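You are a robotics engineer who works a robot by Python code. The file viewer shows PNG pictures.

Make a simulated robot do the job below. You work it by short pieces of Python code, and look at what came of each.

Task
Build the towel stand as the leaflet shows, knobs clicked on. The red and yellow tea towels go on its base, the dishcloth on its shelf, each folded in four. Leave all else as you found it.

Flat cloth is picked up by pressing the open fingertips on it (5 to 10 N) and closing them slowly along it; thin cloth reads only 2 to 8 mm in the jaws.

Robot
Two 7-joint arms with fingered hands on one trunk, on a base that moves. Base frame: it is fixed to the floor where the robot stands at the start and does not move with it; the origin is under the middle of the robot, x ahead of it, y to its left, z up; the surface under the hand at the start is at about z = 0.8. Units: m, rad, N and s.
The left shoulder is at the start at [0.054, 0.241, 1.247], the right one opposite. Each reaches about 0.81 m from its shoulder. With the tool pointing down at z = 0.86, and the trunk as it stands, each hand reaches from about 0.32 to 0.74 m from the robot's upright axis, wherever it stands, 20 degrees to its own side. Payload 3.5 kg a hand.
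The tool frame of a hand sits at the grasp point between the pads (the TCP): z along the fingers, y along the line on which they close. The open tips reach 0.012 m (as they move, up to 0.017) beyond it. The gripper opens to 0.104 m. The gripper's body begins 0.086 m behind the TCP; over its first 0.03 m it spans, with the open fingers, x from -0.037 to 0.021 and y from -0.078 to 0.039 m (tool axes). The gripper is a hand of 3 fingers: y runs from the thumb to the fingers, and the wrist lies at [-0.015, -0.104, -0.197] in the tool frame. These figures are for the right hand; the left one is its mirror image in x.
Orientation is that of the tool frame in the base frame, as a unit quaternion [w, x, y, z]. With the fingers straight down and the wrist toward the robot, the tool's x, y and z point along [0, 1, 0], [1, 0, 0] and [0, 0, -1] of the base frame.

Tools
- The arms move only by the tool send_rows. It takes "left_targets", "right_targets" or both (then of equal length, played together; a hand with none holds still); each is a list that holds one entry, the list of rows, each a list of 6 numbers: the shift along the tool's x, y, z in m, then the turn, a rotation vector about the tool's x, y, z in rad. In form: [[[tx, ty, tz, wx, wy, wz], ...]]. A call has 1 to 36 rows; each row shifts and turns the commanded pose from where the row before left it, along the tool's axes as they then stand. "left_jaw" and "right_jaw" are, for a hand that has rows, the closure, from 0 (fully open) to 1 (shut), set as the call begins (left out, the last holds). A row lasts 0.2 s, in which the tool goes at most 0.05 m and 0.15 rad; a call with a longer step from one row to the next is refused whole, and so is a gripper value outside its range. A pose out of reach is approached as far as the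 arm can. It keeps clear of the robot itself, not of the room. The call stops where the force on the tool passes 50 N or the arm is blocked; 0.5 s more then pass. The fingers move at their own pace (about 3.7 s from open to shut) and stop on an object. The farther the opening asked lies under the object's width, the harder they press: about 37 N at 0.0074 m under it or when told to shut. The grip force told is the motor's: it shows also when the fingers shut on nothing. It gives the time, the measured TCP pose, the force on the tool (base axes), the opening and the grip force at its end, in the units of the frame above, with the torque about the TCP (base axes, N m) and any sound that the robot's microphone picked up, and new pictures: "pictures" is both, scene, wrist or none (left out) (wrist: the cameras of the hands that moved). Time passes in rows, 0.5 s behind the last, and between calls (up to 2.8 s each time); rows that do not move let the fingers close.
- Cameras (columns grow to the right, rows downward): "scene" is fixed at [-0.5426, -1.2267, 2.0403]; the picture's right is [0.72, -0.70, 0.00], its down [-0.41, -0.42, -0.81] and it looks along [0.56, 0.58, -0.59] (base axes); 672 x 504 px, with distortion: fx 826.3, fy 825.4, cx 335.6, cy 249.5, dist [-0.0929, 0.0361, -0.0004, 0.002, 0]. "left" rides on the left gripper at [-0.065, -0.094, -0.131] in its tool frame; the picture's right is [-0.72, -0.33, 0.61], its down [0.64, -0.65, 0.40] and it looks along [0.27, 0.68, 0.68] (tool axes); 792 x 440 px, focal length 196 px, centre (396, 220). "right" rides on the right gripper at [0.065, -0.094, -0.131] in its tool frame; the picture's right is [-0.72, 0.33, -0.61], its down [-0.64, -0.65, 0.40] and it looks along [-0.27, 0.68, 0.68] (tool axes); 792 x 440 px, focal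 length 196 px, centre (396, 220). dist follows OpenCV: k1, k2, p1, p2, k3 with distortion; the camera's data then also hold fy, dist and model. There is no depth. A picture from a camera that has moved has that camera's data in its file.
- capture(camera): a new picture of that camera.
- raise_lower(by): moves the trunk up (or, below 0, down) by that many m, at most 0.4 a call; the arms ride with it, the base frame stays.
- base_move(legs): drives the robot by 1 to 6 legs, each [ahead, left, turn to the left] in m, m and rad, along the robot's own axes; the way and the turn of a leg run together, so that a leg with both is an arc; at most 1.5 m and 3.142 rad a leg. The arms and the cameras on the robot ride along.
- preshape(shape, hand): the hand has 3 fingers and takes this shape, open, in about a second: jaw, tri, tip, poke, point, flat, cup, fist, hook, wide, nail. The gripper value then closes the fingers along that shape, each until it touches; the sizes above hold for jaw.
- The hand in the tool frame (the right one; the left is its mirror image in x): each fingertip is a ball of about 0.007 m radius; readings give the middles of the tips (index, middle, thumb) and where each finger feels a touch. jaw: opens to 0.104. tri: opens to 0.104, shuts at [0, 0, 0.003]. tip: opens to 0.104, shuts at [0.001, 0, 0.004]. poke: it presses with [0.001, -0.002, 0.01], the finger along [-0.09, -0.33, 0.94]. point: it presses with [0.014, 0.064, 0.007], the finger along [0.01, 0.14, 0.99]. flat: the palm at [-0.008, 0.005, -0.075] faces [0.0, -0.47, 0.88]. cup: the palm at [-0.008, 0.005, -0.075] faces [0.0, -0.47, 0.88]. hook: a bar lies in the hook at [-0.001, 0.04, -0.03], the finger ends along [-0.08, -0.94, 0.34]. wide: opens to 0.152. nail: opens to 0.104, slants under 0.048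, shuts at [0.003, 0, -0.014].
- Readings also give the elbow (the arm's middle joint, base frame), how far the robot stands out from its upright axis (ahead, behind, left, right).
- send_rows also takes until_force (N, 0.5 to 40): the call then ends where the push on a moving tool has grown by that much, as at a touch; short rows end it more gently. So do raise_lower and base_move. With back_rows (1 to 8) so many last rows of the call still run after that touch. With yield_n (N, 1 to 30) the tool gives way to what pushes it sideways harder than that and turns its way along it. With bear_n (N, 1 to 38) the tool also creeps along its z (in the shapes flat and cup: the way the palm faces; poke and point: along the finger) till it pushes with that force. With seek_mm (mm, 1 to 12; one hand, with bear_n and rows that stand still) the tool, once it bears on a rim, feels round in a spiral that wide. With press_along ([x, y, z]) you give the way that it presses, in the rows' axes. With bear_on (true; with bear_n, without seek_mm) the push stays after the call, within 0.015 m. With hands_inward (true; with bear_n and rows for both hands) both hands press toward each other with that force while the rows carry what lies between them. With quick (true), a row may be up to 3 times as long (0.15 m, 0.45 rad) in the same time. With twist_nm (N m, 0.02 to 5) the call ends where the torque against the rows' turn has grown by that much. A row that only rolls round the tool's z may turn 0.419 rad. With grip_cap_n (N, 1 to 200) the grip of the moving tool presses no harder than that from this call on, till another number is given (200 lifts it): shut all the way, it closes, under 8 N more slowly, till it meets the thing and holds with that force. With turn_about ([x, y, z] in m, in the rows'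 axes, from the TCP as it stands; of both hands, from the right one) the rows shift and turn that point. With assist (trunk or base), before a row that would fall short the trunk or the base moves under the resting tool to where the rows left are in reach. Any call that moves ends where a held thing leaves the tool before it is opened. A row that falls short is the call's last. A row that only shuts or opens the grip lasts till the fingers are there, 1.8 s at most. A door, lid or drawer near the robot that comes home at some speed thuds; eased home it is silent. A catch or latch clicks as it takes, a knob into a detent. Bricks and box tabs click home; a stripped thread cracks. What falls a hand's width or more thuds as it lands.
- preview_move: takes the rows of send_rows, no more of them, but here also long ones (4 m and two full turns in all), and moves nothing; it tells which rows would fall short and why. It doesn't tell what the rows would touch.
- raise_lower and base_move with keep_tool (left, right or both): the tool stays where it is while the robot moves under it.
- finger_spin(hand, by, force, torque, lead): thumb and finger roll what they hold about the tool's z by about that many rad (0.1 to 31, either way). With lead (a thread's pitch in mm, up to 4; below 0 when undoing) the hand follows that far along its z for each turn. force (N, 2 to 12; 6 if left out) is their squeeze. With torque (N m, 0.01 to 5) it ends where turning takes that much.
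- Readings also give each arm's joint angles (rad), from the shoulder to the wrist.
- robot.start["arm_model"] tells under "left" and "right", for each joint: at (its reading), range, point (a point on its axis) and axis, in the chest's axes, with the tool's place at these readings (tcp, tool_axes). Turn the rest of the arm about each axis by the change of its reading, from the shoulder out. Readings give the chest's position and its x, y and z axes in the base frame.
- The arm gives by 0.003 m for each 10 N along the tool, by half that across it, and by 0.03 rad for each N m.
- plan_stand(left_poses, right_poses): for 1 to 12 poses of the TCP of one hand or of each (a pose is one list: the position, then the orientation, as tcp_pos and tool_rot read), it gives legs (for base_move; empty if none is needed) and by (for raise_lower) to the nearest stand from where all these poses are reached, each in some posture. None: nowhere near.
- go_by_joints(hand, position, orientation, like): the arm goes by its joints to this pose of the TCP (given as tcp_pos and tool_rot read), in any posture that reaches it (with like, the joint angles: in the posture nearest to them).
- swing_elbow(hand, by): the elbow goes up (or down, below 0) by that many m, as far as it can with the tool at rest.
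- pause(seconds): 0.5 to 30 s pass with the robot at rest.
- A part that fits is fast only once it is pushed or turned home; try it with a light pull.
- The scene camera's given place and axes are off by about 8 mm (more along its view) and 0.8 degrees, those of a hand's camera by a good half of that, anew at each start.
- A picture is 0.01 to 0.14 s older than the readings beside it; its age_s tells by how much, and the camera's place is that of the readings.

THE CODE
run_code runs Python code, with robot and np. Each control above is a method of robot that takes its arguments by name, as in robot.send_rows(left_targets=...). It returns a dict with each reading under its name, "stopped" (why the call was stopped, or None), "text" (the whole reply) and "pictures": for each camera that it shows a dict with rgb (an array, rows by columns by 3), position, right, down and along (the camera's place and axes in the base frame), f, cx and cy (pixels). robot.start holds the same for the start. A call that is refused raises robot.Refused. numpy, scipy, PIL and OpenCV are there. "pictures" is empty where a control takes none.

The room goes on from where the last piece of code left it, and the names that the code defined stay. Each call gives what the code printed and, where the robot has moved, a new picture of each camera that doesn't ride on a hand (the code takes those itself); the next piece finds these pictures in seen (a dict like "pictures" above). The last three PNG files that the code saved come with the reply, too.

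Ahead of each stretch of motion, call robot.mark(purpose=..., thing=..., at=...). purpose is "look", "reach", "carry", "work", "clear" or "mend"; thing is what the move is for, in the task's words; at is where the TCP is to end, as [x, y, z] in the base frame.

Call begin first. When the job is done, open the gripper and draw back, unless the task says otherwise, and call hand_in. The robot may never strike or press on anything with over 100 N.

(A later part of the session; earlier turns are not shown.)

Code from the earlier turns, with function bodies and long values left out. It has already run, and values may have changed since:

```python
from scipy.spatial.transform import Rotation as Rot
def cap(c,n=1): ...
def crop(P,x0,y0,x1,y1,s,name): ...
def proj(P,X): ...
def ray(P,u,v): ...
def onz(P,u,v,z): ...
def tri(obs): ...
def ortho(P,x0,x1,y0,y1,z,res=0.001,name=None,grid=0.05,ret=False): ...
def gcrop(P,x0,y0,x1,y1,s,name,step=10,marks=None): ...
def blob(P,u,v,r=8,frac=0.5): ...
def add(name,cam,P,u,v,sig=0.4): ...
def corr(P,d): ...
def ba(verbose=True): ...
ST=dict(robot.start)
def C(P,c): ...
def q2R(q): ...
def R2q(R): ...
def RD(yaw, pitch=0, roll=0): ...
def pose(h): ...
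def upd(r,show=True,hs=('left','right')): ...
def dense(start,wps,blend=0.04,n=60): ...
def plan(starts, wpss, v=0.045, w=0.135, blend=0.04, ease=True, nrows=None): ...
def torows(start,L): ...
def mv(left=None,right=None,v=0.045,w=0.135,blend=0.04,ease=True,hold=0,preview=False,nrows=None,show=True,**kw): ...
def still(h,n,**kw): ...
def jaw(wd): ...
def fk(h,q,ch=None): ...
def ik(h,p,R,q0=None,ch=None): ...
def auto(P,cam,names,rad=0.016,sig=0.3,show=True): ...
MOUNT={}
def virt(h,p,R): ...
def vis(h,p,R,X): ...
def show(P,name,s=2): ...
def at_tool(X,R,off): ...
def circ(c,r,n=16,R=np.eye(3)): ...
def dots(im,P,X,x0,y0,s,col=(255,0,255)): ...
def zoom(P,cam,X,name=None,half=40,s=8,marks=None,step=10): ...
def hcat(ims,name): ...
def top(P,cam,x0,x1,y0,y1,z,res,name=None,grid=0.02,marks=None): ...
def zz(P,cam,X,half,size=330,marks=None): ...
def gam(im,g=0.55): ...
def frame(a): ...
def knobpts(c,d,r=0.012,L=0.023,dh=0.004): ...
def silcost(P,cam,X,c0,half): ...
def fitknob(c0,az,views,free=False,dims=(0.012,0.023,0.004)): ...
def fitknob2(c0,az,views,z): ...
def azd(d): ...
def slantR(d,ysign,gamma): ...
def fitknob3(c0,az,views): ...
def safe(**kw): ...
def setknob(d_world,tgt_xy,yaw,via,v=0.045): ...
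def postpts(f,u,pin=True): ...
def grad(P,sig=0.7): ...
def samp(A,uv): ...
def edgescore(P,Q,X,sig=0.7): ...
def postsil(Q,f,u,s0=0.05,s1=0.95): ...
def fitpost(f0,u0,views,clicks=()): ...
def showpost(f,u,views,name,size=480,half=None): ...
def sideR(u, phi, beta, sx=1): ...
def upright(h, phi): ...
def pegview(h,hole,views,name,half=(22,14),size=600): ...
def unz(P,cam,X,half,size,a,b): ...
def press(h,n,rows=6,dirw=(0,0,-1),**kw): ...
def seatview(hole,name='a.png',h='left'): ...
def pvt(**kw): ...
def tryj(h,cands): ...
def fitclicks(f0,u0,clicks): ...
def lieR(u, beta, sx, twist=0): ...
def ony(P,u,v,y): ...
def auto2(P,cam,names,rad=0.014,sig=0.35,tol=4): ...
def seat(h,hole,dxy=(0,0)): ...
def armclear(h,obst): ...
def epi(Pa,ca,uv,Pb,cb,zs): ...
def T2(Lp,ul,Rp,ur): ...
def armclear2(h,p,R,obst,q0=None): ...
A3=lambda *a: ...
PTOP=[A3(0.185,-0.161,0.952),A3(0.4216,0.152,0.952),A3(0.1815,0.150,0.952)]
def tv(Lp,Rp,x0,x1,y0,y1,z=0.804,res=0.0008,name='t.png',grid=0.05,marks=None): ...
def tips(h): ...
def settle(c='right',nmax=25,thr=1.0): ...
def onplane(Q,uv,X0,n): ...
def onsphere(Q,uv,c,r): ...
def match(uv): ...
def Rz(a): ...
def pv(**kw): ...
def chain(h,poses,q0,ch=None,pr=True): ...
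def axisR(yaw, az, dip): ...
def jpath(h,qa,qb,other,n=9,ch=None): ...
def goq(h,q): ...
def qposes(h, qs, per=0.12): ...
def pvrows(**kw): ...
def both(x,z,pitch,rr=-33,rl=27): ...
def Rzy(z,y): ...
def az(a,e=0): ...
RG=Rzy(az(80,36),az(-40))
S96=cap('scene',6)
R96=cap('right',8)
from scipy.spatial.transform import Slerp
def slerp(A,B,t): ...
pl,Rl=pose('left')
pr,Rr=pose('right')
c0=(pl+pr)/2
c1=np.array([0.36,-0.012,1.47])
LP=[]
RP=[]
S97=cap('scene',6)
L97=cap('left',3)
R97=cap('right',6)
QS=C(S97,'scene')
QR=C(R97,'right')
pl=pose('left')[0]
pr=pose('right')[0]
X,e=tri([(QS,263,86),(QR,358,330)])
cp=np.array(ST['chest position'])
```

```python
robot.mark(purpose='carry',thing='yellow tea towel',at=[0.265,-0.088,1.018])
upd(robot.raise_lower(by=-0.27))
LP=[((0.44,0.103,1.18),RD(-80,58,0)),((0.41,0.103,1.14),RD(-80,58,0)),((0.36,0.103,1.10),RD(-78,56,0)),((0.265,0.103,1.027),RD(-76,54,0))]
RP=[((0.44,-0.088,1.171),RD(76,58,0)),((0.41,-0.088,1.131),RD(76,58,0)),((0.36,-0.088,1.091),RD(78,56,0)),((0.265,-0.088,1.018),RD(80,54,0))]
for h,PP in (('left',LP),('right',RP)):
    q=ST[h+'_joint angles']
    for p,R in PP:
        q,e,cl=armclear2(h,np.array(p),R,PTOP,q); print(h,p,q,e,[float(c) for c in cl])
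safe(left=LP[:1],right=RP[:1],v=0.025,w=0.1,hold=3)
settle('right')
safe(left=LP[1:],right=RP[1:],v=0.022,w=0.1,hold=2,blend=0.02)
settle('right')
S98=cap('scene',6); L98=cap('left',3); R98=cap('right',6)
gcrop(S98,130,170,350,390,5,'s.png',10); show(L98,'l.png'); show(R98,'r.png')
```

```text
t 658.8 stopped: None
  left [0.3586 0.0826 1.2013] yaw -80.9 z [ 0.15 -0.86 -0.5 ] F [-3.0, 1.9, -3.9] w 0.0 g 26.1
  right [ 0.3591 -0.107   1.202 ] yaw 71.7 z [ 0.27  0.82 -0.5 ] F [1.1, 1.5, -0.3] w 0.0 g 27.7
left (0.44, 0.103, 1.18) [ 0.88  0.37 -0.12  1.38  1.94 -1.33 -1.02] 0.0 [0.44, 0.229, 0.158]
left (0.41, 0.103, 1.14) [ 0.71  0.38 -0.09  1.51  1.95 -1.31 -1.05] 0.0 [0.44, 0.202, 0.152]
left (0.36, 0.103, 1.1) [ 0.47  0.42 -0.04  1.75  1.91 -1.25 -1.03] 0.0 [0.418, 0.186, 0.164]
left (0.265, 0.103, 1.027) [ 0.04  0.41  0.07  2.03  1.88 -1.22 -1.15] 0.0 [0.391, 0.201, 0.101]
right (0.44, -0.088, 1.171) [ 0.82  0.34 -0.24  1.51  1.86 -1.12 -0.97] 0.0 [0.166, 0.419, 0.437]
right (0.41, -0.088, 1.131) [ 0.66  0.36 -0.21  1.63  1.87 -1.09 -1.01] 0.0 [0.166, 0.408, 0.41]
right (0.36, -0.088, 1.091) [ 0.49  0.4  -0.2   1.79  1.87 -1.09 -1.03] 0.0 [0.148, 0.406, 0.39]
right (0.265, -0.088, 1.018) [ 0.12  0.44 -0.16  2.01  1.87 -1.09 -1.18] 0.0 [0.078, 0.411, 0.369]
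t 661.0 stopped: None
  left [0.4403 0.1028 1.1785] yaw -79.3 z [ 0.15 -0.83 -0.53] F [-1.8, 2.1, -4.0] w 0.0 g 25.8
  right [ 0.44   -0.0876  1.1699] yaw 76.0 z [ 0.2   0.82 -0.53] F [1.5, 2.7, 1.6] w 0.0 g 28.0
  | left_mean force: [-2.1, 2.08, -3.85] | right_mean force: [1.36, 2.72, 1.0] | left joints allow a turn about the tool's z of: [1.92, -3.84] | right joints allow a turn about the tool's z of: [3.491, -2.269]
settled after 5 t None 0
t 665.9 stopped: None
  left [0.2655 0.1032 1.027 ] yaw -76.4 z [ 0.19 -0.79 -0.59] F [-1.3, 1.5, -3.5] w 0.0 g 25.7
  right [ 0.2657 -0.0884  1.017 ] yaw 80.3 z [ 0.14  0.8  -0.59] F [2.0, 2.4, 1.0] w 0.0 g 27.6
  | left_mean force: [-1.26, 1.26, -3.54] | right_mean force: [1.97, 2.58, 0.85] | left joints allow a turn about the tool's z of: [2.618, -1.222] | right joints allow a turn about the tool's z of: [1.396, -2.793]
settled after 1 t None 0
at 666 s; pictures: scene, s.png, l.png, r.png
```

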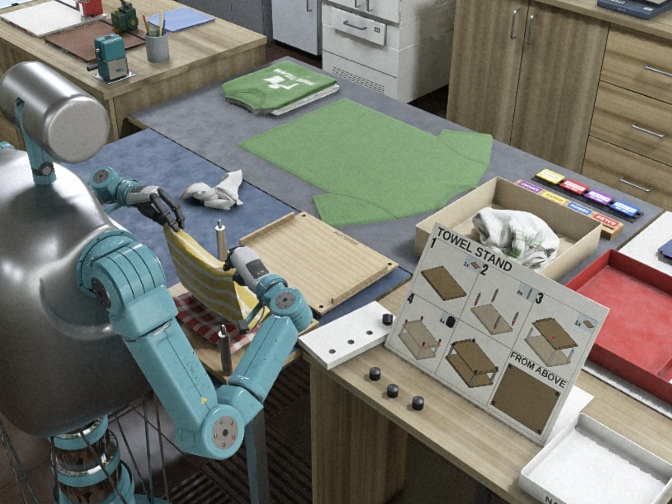

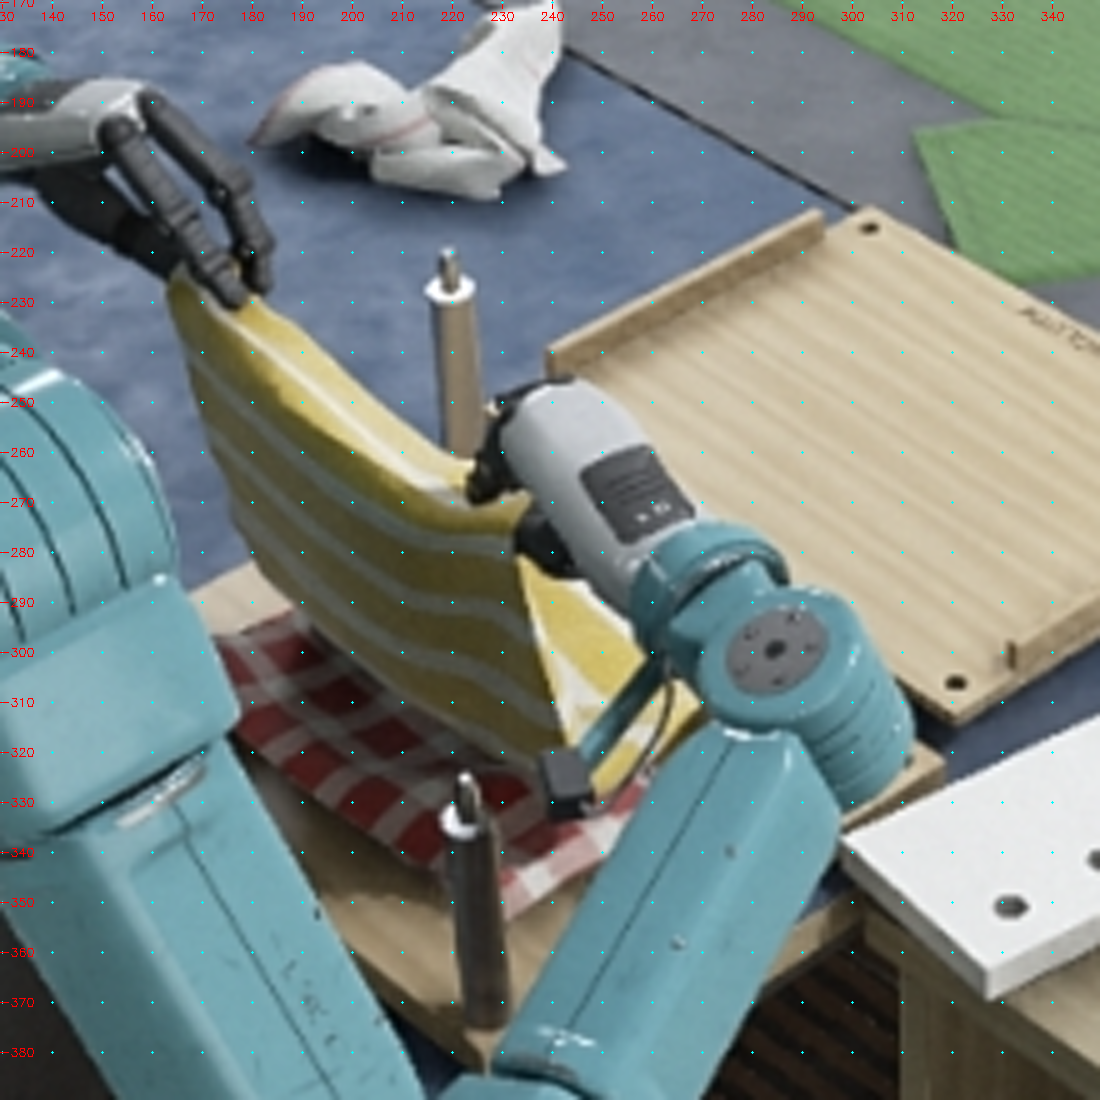

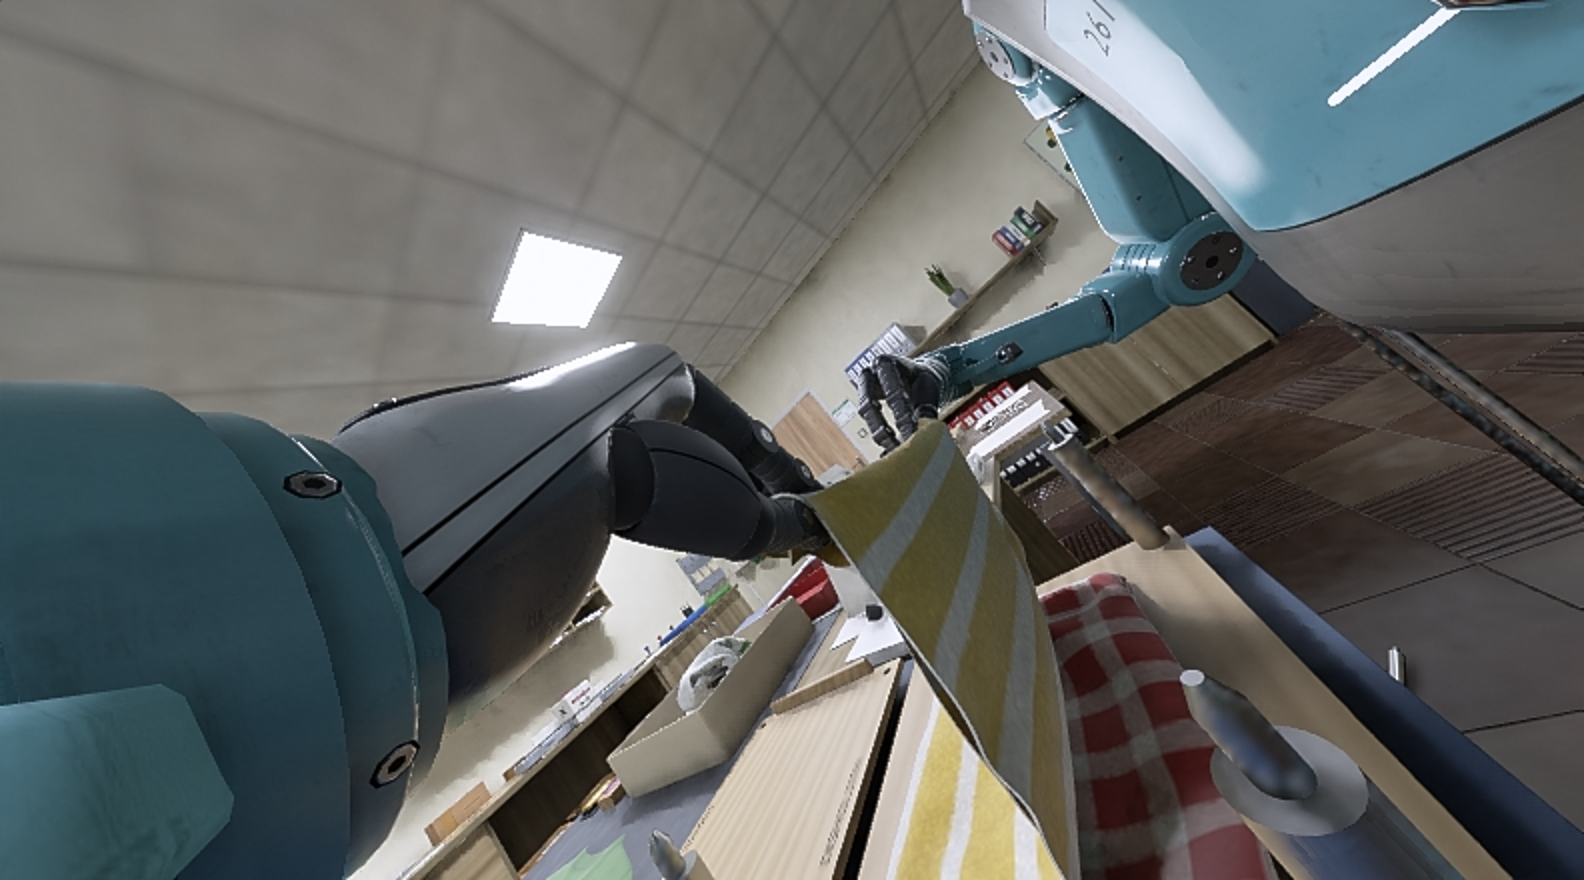

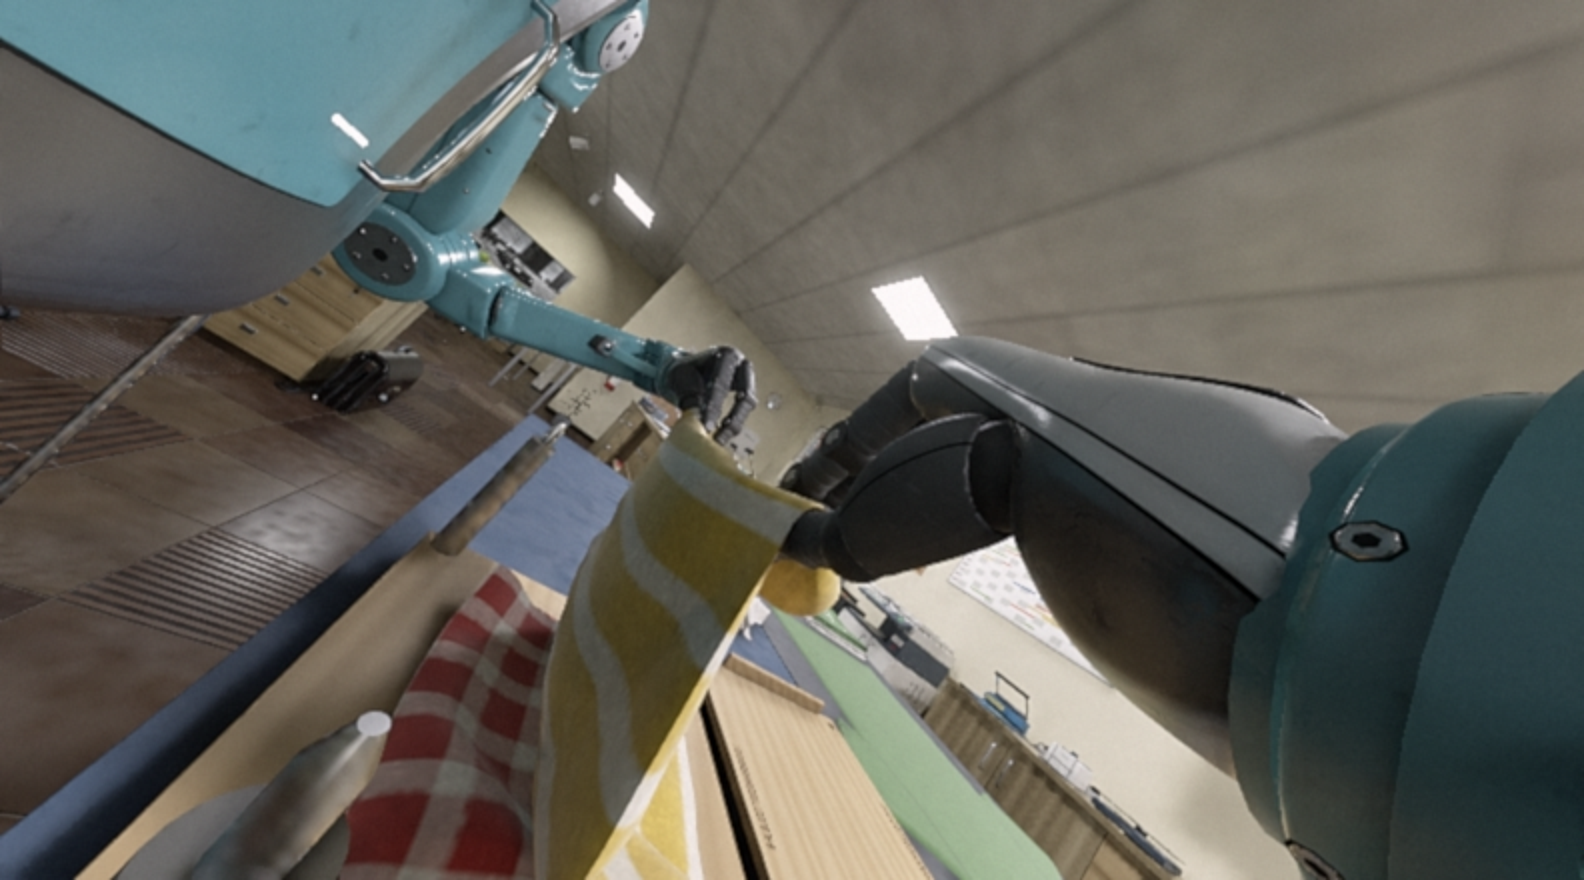

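```python
QS=C(S98,'scene');QR=C(R98,'right'); QL=C(L98,'left')
for z in (0.835,0.845):
    print(z,'L',[np.round(onz(QL,u/2,v/2,z),3) for u,v in ((938,705),(915,780),(890,870))])
    print(z,'R',[np.round(onz(QR,u/2,v/2,z),3) for u,v in ((685,740),(695,810),(702,875))])
    print(z,'S',[np.round(onz(QS,u,v,z),3) for u,v in ((270,311),(260,321),(250,329))])
tv(L98,R98,0.15,0.47,-0.2,0.2,z=0.838,res=0.0005,name='t.png',grid=0.05)
LP=[((0.275,0.103,0.98),RD(-78,52,0)),((0.32,0.103,0.925),RD(-80,50,0)),((0.365,0.103,0.885),RD(-80,48,0)),((0.362,0.103,0.858),RD(-80,48,0))]
RP=[((0.27,-0.088,0.975),RD(86,52,-4)),((0.31,-0.088,0.925),RD(90,50,-8)),((0.355,-0.088,0.885),RD(90,48,-10)),((0.34,-0.088,0.858),RD(88,48,-10))]
PP2=PTOP+[X-[0,0,0.05] for X in PTOP]
for h,PP in (('left',LP),('right',RP)):
    q=ST[h+'_joint angles']
    for p,R in PP:
        q,e,cl=armclear2(h,np.array(p),R,PP2,q); print(h,p,q,e,[float(c) for c in cl],np.round(np.array(p)+R@MOUNT[h][0],3))
print(pv(left=LP,right=RP))
```

```text
0.835 L [array([ 0.379, -0.042,  0.835]), array([0.388, 0.021, 0.835]), array([0.393, 0.075, 0.835])]
0.835 R [array([0.394, 0.031, 0.835]), array([ 0.39 , -0.023,  0.835]), array([ 0.385, -0.059,  0.835])]
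0.835 S [array([ 0.374, -0.08 ,  0.835]), array([ 0.334, -0.091,  0.835]), array([ 0.301, -0.097,  0.835])]
0.845 L [array([ 0.368, -0.027,  0.845]), array([0.376, 0.033, 0.845]), array([0.381, 0.084, 0.845])]
0.845 R [array([0.382, 0.017, 0.845]), array([ 0.378, -0.034,  0.845]), array([ 0.374, -0.069,  0.845])]
0.845 S [array([ 0.366, -0.089,  0.845]), array([ 0.327, -0.101,  0.845]), array([ 0.294, -0.106,  0.845])]
left (0.275, 0.103, 0.98) [ 0.07  0.4   0.01  1.87  1.88 -1.27 -1.29] 0.0 [0.388, 0.173, 0.082, 0.395, 0.193, 0.108] [0.178 0.247 0.987]
left (0.32, 0.103, 0.925) [ 0.24  0.35 -0.07  1.53  1.86 -1.35 -1.47] 0.0 [0.392, 0.123, 0.09, 0.393, 0.136, 0.094] [0.228 0.25  0.938]
left (0.365, 0.103, 0.885) [ 0.42  0.3  -0.12  1.19  1.82 -1.4  -1.63] 0.0 [0.401, 0.094, 0.118, 0.398, 0.097, 0.113] [0.273 0.25  0.904]
left (0.362, 0.103, 0.858) [ 0.43  0.28 -0.12  1.08  1.82 -1.41 -1.73] 0.0 [0.404, 0.101, 0.114, 0.398, 0.094, 0.114] [0.27  0.25  0.877]
right (0.27, -0.088, 0.975) [ 0.14  0.42 -0.19  1.86  1.88 -1.16 -1.35] 0.0 [0.06, 0.399, 0.368, 0.087, 0.409, 0.374] [ 0.186 -0.239  0.978]
right (0.31, -0.088, 0.925) [ 0.26  0.35 -0.24  1.57  1.87 -1.24 -1.55] 0.0 [0.071, 0.381, 0.371, 0.072, 0.386, 0.372] [ 0.228 -0.24   0.93 ]
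right (0.355, -0.088, 0.885) [ 0.4   0.29 -0.26  1.28  1.85 -1.27 -1.72] 0.0 [0.106, 0.37, 0.38, 0.092, 0.371, 0.375] [ 0.269 -0.238  0.893]
right (0.34, -0.088, 0.858) [ 0.33  0.27 -0.25  1.27  1.85 -1.24 -1.79] 0.0 [0.107, 0.376, 0.378, 0.081, 0.373, 0.37] [ 0.248 -0.235  0.866]
OK
at 666 s; pictures: scene, t.png
```

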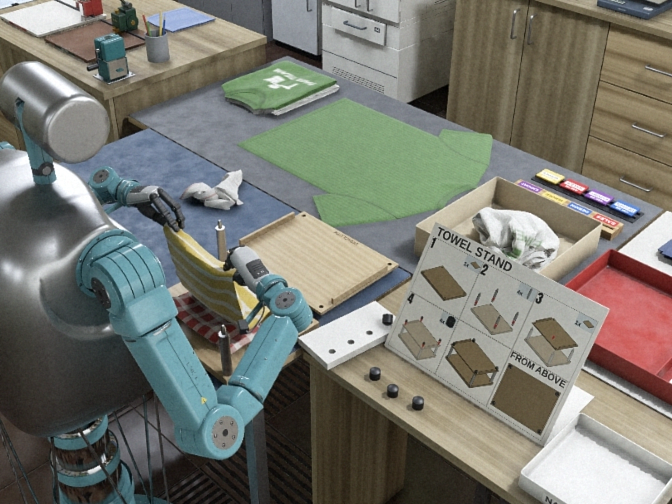

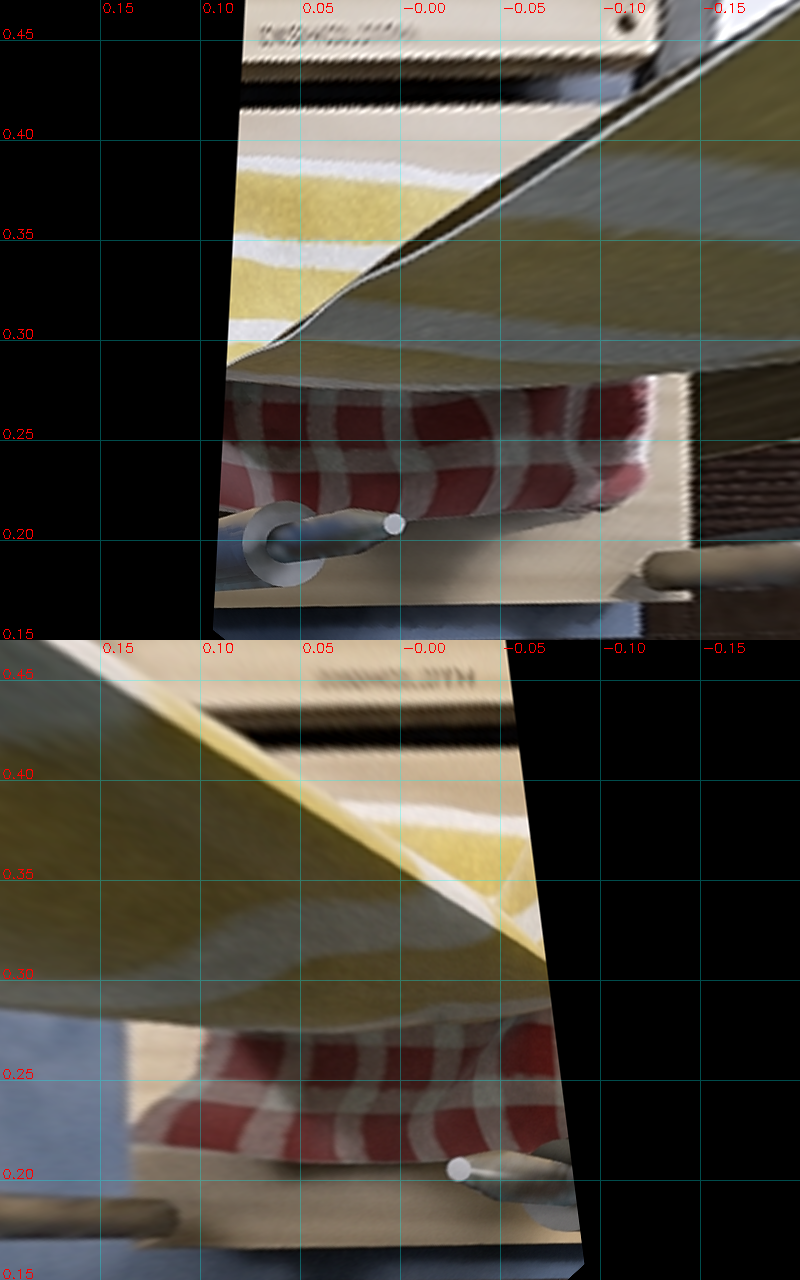

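```python
S98=cap('scene',10); R98=cap('right',10)
gcrop(S98,225,275,290,345,14,'s.png',10); gcrop(R98,265,330,385,440,9,'r.png',10)
```

```text
at 666 s; pictures: s.png, r.png
```

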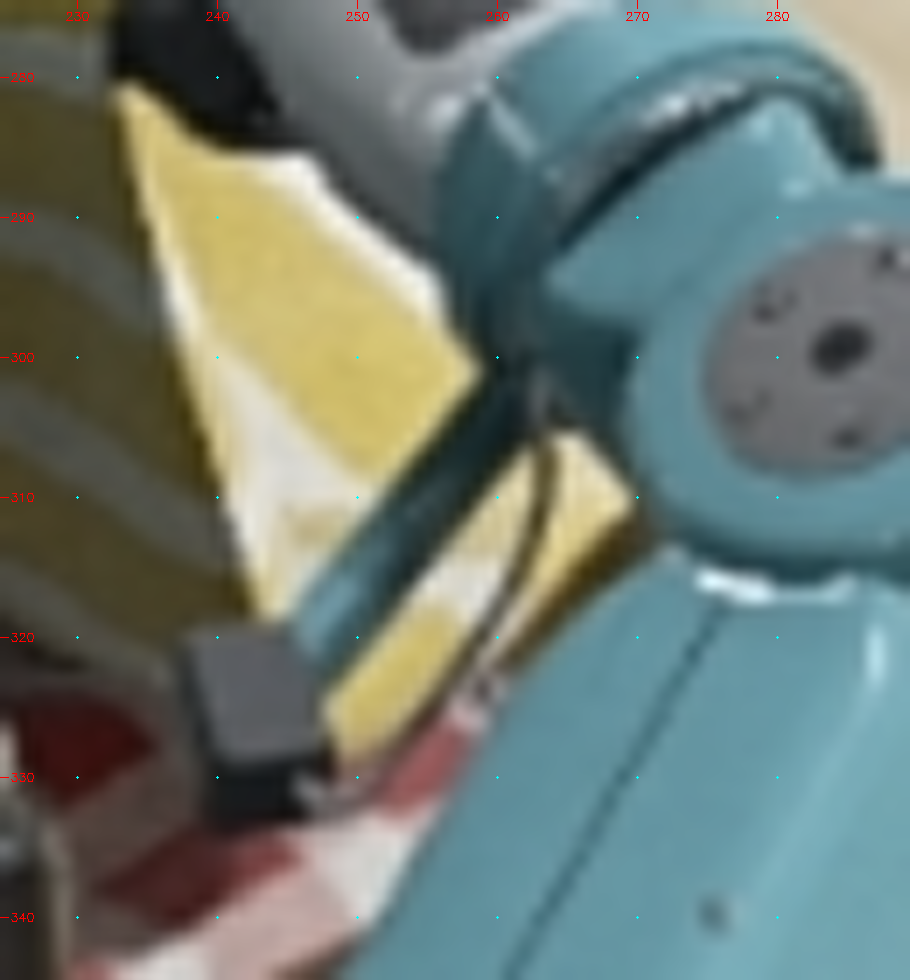

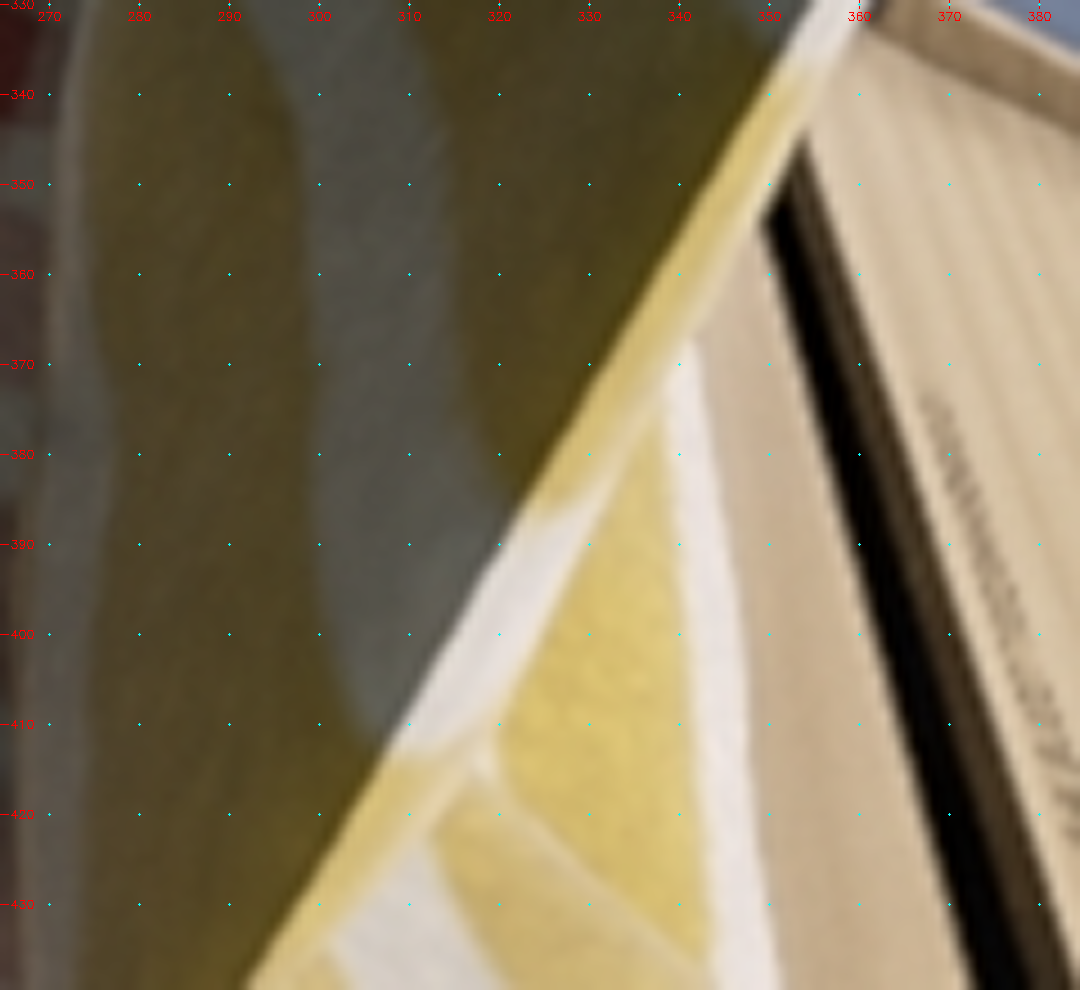

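```python
LP=[((0.275,0.103,0.98),RD(-78,52,0)),((0.32,0.103,0.925),RD(-80,50,0)),((0.368,0.103,0.888),RD(-80,48,0))]
RP=[((0.265,-0.088,0.972),RD(86,52,-4)),((0.305,-0.088,0.925),RD(90,50,-10)),((0.352,-0.088,0.892),RD(90,48,-15))]
robot.mark(purpose='work',thing='yellow tea towel',at=[0.335,-0.088,0.86])
safe(left=LP,right=RP,v=0.022,w=0.1,hold=2,blend=0.02)
settle('right')
S99=cap('scene',6); L99=cap('left',4); R99=cap('right',6)
gcrop(S99,150,220,330,380,6,'s.png',10); show(L99,'l.png'); show(R99,'r.png')
```

```text
t 668.7 stopped: None
  left [0.3679 0.1036 0.8882] yaw -79.7 z [ 0.14 -0.73 -0.67] F [-1.4, 0.8, -2.6] w 0.0 g 25.8
  right [ 0.3519 -0.0867  0.8921] yaw 89.7 z [ 0.26  0.72 -0.64] F [0.8, 2.5, 1.2] w 0.0 g 27.7
  | left_mean force: [-1.48, 0.65, -2.64] | right_mean force: [0.86, 3.0, 1.33] | left joints allow a turn about the tool's z of: [1.745, -2.443] | right joints allow a turn about the tool's z of: [1.571, -2.094]
settled after 1 t None 0
at 669 s; pictures: scene, s.png, l.png, r.png
```

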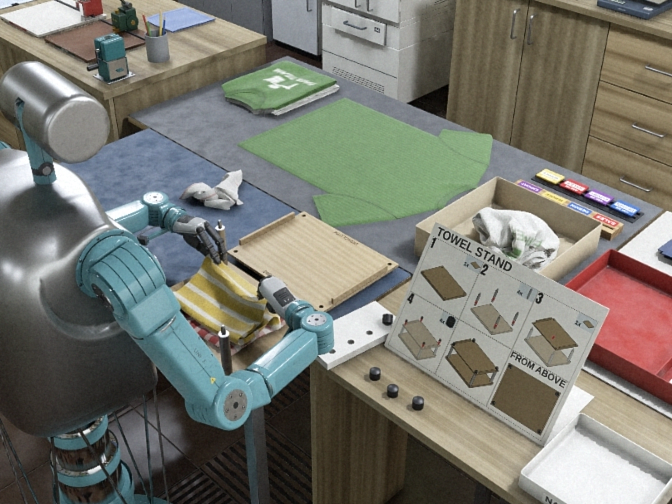

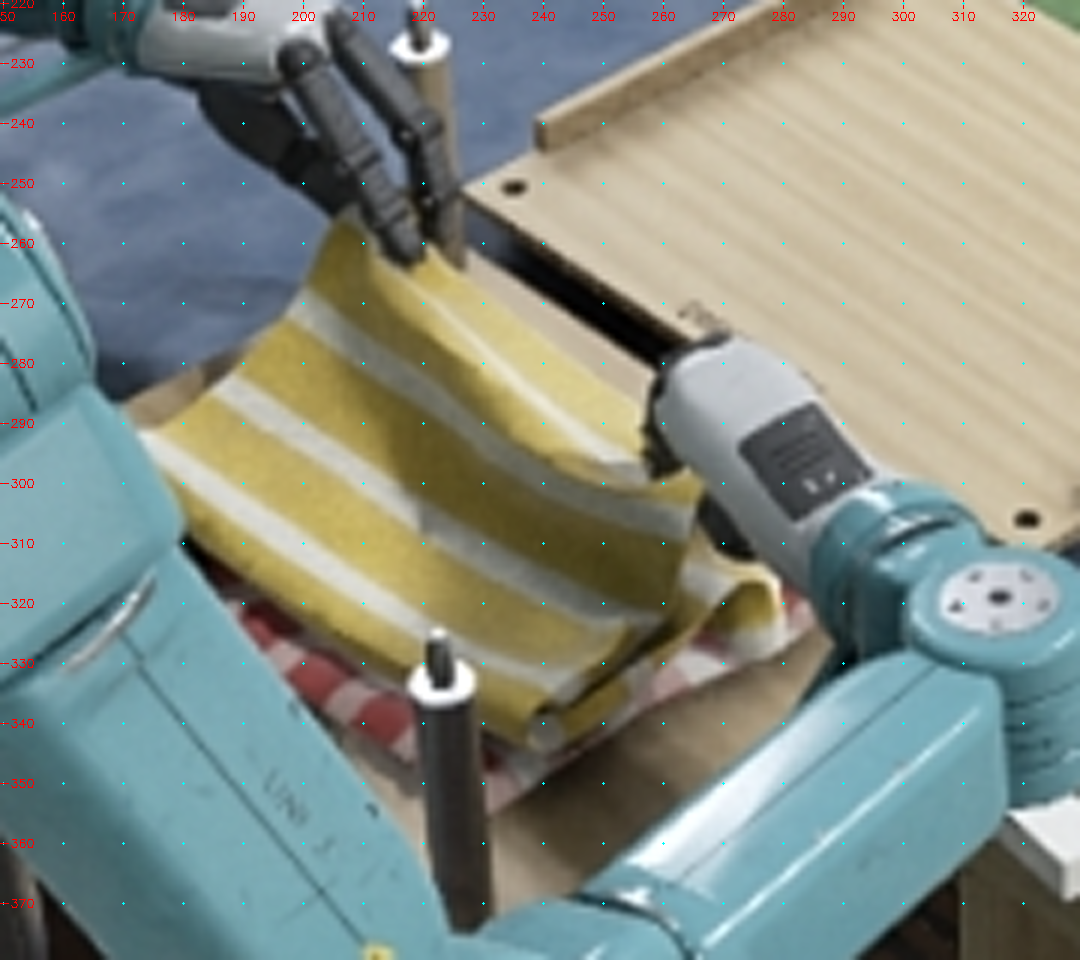

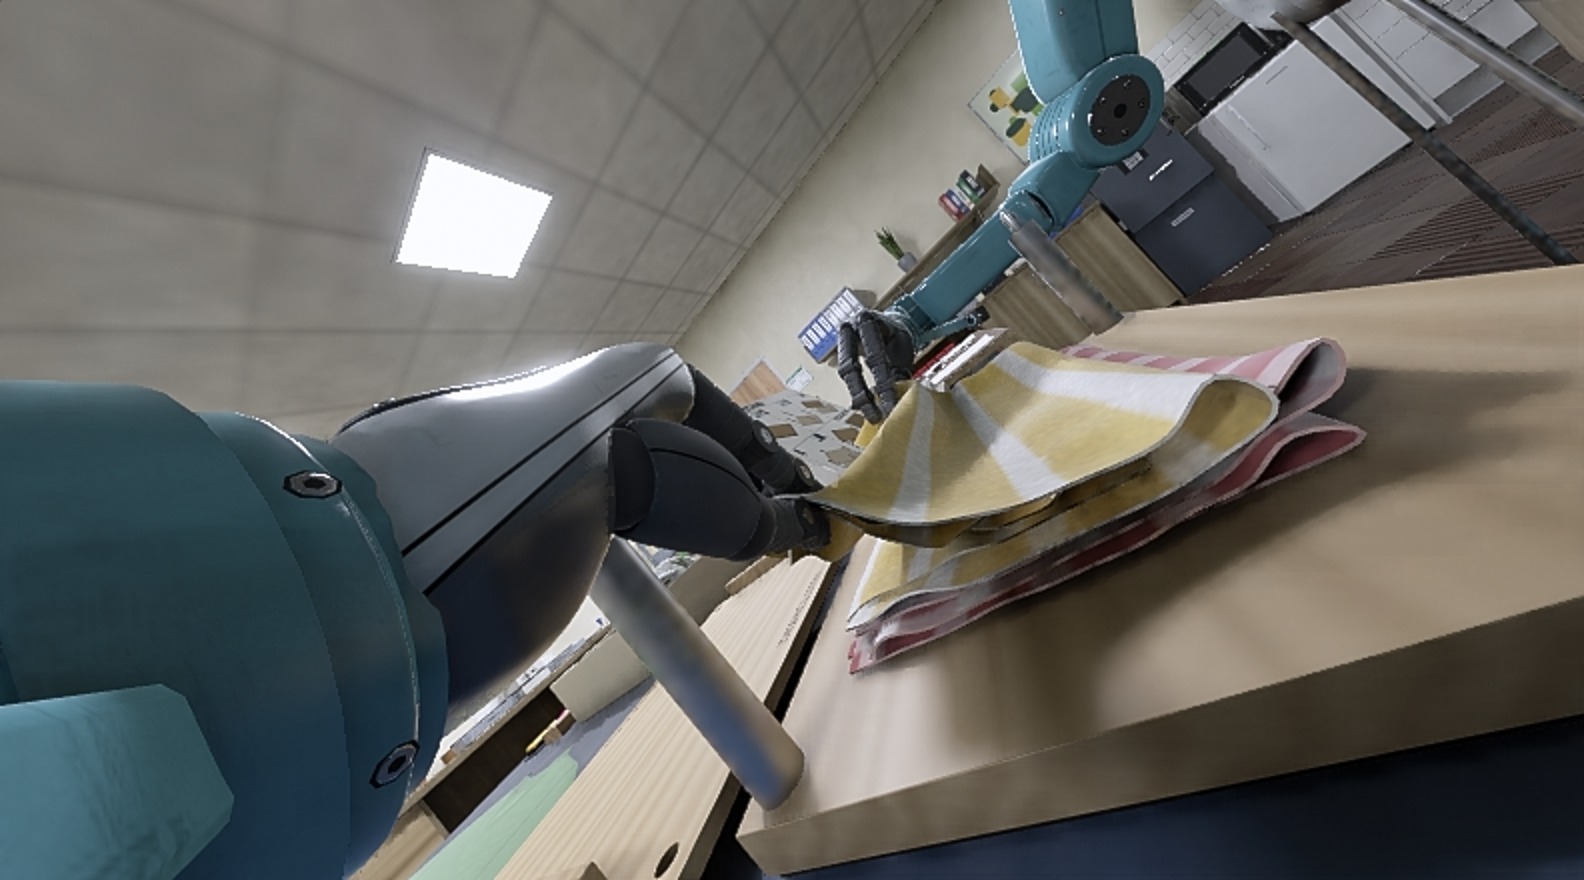

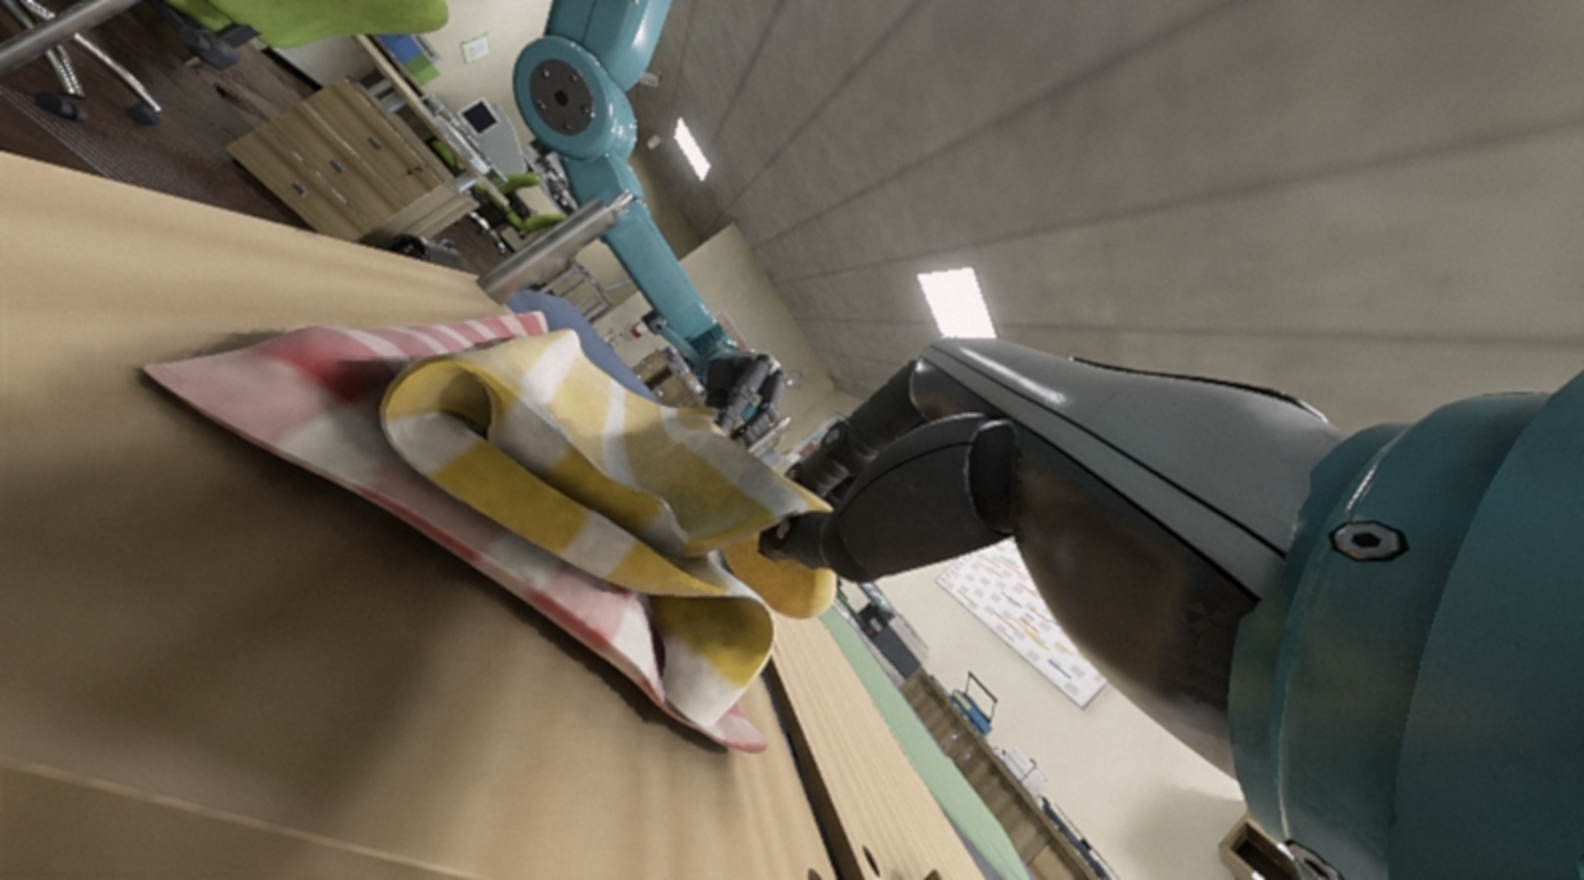

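```python
QL=C(L99,'left');QR=C(R99,'right');QS=C(S99,'scene')
print('left far corner',onz(QL,849/2,628/2,0.838),onz(QL,849/2,628/2,0.845))
X,e=tri([(QS,277,329),(QR,708/2,725/2)]); print('right far corner',np.round(X,3),e)
X,e=tri([(QS,275,316),(QR,765/2,610/2)]); print('hump',np.round(X,3),e)
X,e=tri([(QS,238,341),(QR,385/2,405/2)]); print('near right',np.round(X,3),e)
RL=RD(-80,50,0); RR=RD(90,50,-10)
safe(left=[((0.372,0.103,0.872),RL),((0.368,0.103,0.861),RL)],right=[((0.354,-0.088,0.879),RR),((0.338,-0.088,0.872),RR)],v=0.012,w=0.1,hold=1,blend=0.005)
robot.mark(purpose='clear',thing='yellow tea towel',at=[0.33,-0.19,0.96])
still('both',5,left_jaw=jaw(0.022),right_jaw=jaw(0.022))
safe(left=[((0.36,0.16,0.866),RL),((0.35,0.20,0.90),RL),((0.33,0.22,0.99),RD(-70,35,0))],right=[((0.338,-0.155,0.875),RR),((0.335,-0.19,0.90),RR),((0.33,-0.20,0.99),RD(75,35,0))],v=0.02,w=0.1,hold=1,blend=0.015)
settle('right')
S100=cap('scene',6); L100=cap('left',4); R100=cap('right',6)
gcrop(S100,150,220,330,380,6,'s.png',10); show(L100,'l.png'); show(R100,'r.png')
```

```text
left far corner [0.38180876 0.11072004 0.838     ] [0.37111048 0.12463676 0.845     ]
right far corner [ 0.338 -0.149  0.844] [array([1.1, 0.5]), array([-1., -6.])]
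hump [ 0.345 -0.13   0.867] [array([-0.7, -0. ]), array([1.4, 2.2])]
near right [ 0.244 -0.126  0.847] [array([-0.1,  1.7]), array([12.6, -1.3])]
t 670.1 stopped: None
  left [0.3681 0.103  0.8606] yaw -80.0 z [ 0.13 -0.75 -0.64] F [-1.2, -0.2, -2.6] w 0.0 g 26.4
  right [ 0.338  -0.0885  0.8718] yaw 90.1 z [ 0.18  0.75 -0.64] F [2.0, 4.5, 0.5] w 0.0 g 27.9
  | left joints allow a turn about the tool's z of: [1.396, -2.618] | right joints allow a turn about the tool's z of: [1.047, -1.745]
t 672.0 stopped: None
  left [0.3684 0.1036 0.8608] yaw -80.0 z [ 0.13 -0.75 -0.65] F [-1.3, 1.6, -3.1] w 0.0242 g 0.0
  right [ 0.3382 -0.0891  0.872 ] yaw 90.2 z [ 0.18  0.75 -0.64] F [2.0, 2.1, 0.1] w 0.0222 g 0.1
  | left_mean force: [-1.24, 1.2, -3.01] | right_mean force: [1.9, 2.75, 0.37] | left joints allow a turn about the tool's z of: [1.396, -2.618] | right joints allow a turn about the tool's z of: [1.047, -1.745]
t 675.1 stopped: None
  left [0.3303 0.2199 0.9894] yaw -70.1 z [ 0.19 -0.54 -0.82] F [-0.5, 1.5, -2.1] w 0.0242 g 0.0
  right [ 0.3295 -0.2002  0.9896] yaw 75.0 z [ 0.15  0.56 -0.82] F [0.4, 1.0, 0.5] w 0.0222 g 0.0
  | left joints allow a turn about the tool's z of: [2.443, -2.269] | right joints allow a turn about the tool's z of: [2.269, -2.443]
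settled after 1 t None 0
at 675 s; pictures: scene, s.png, l.png, r.png
```

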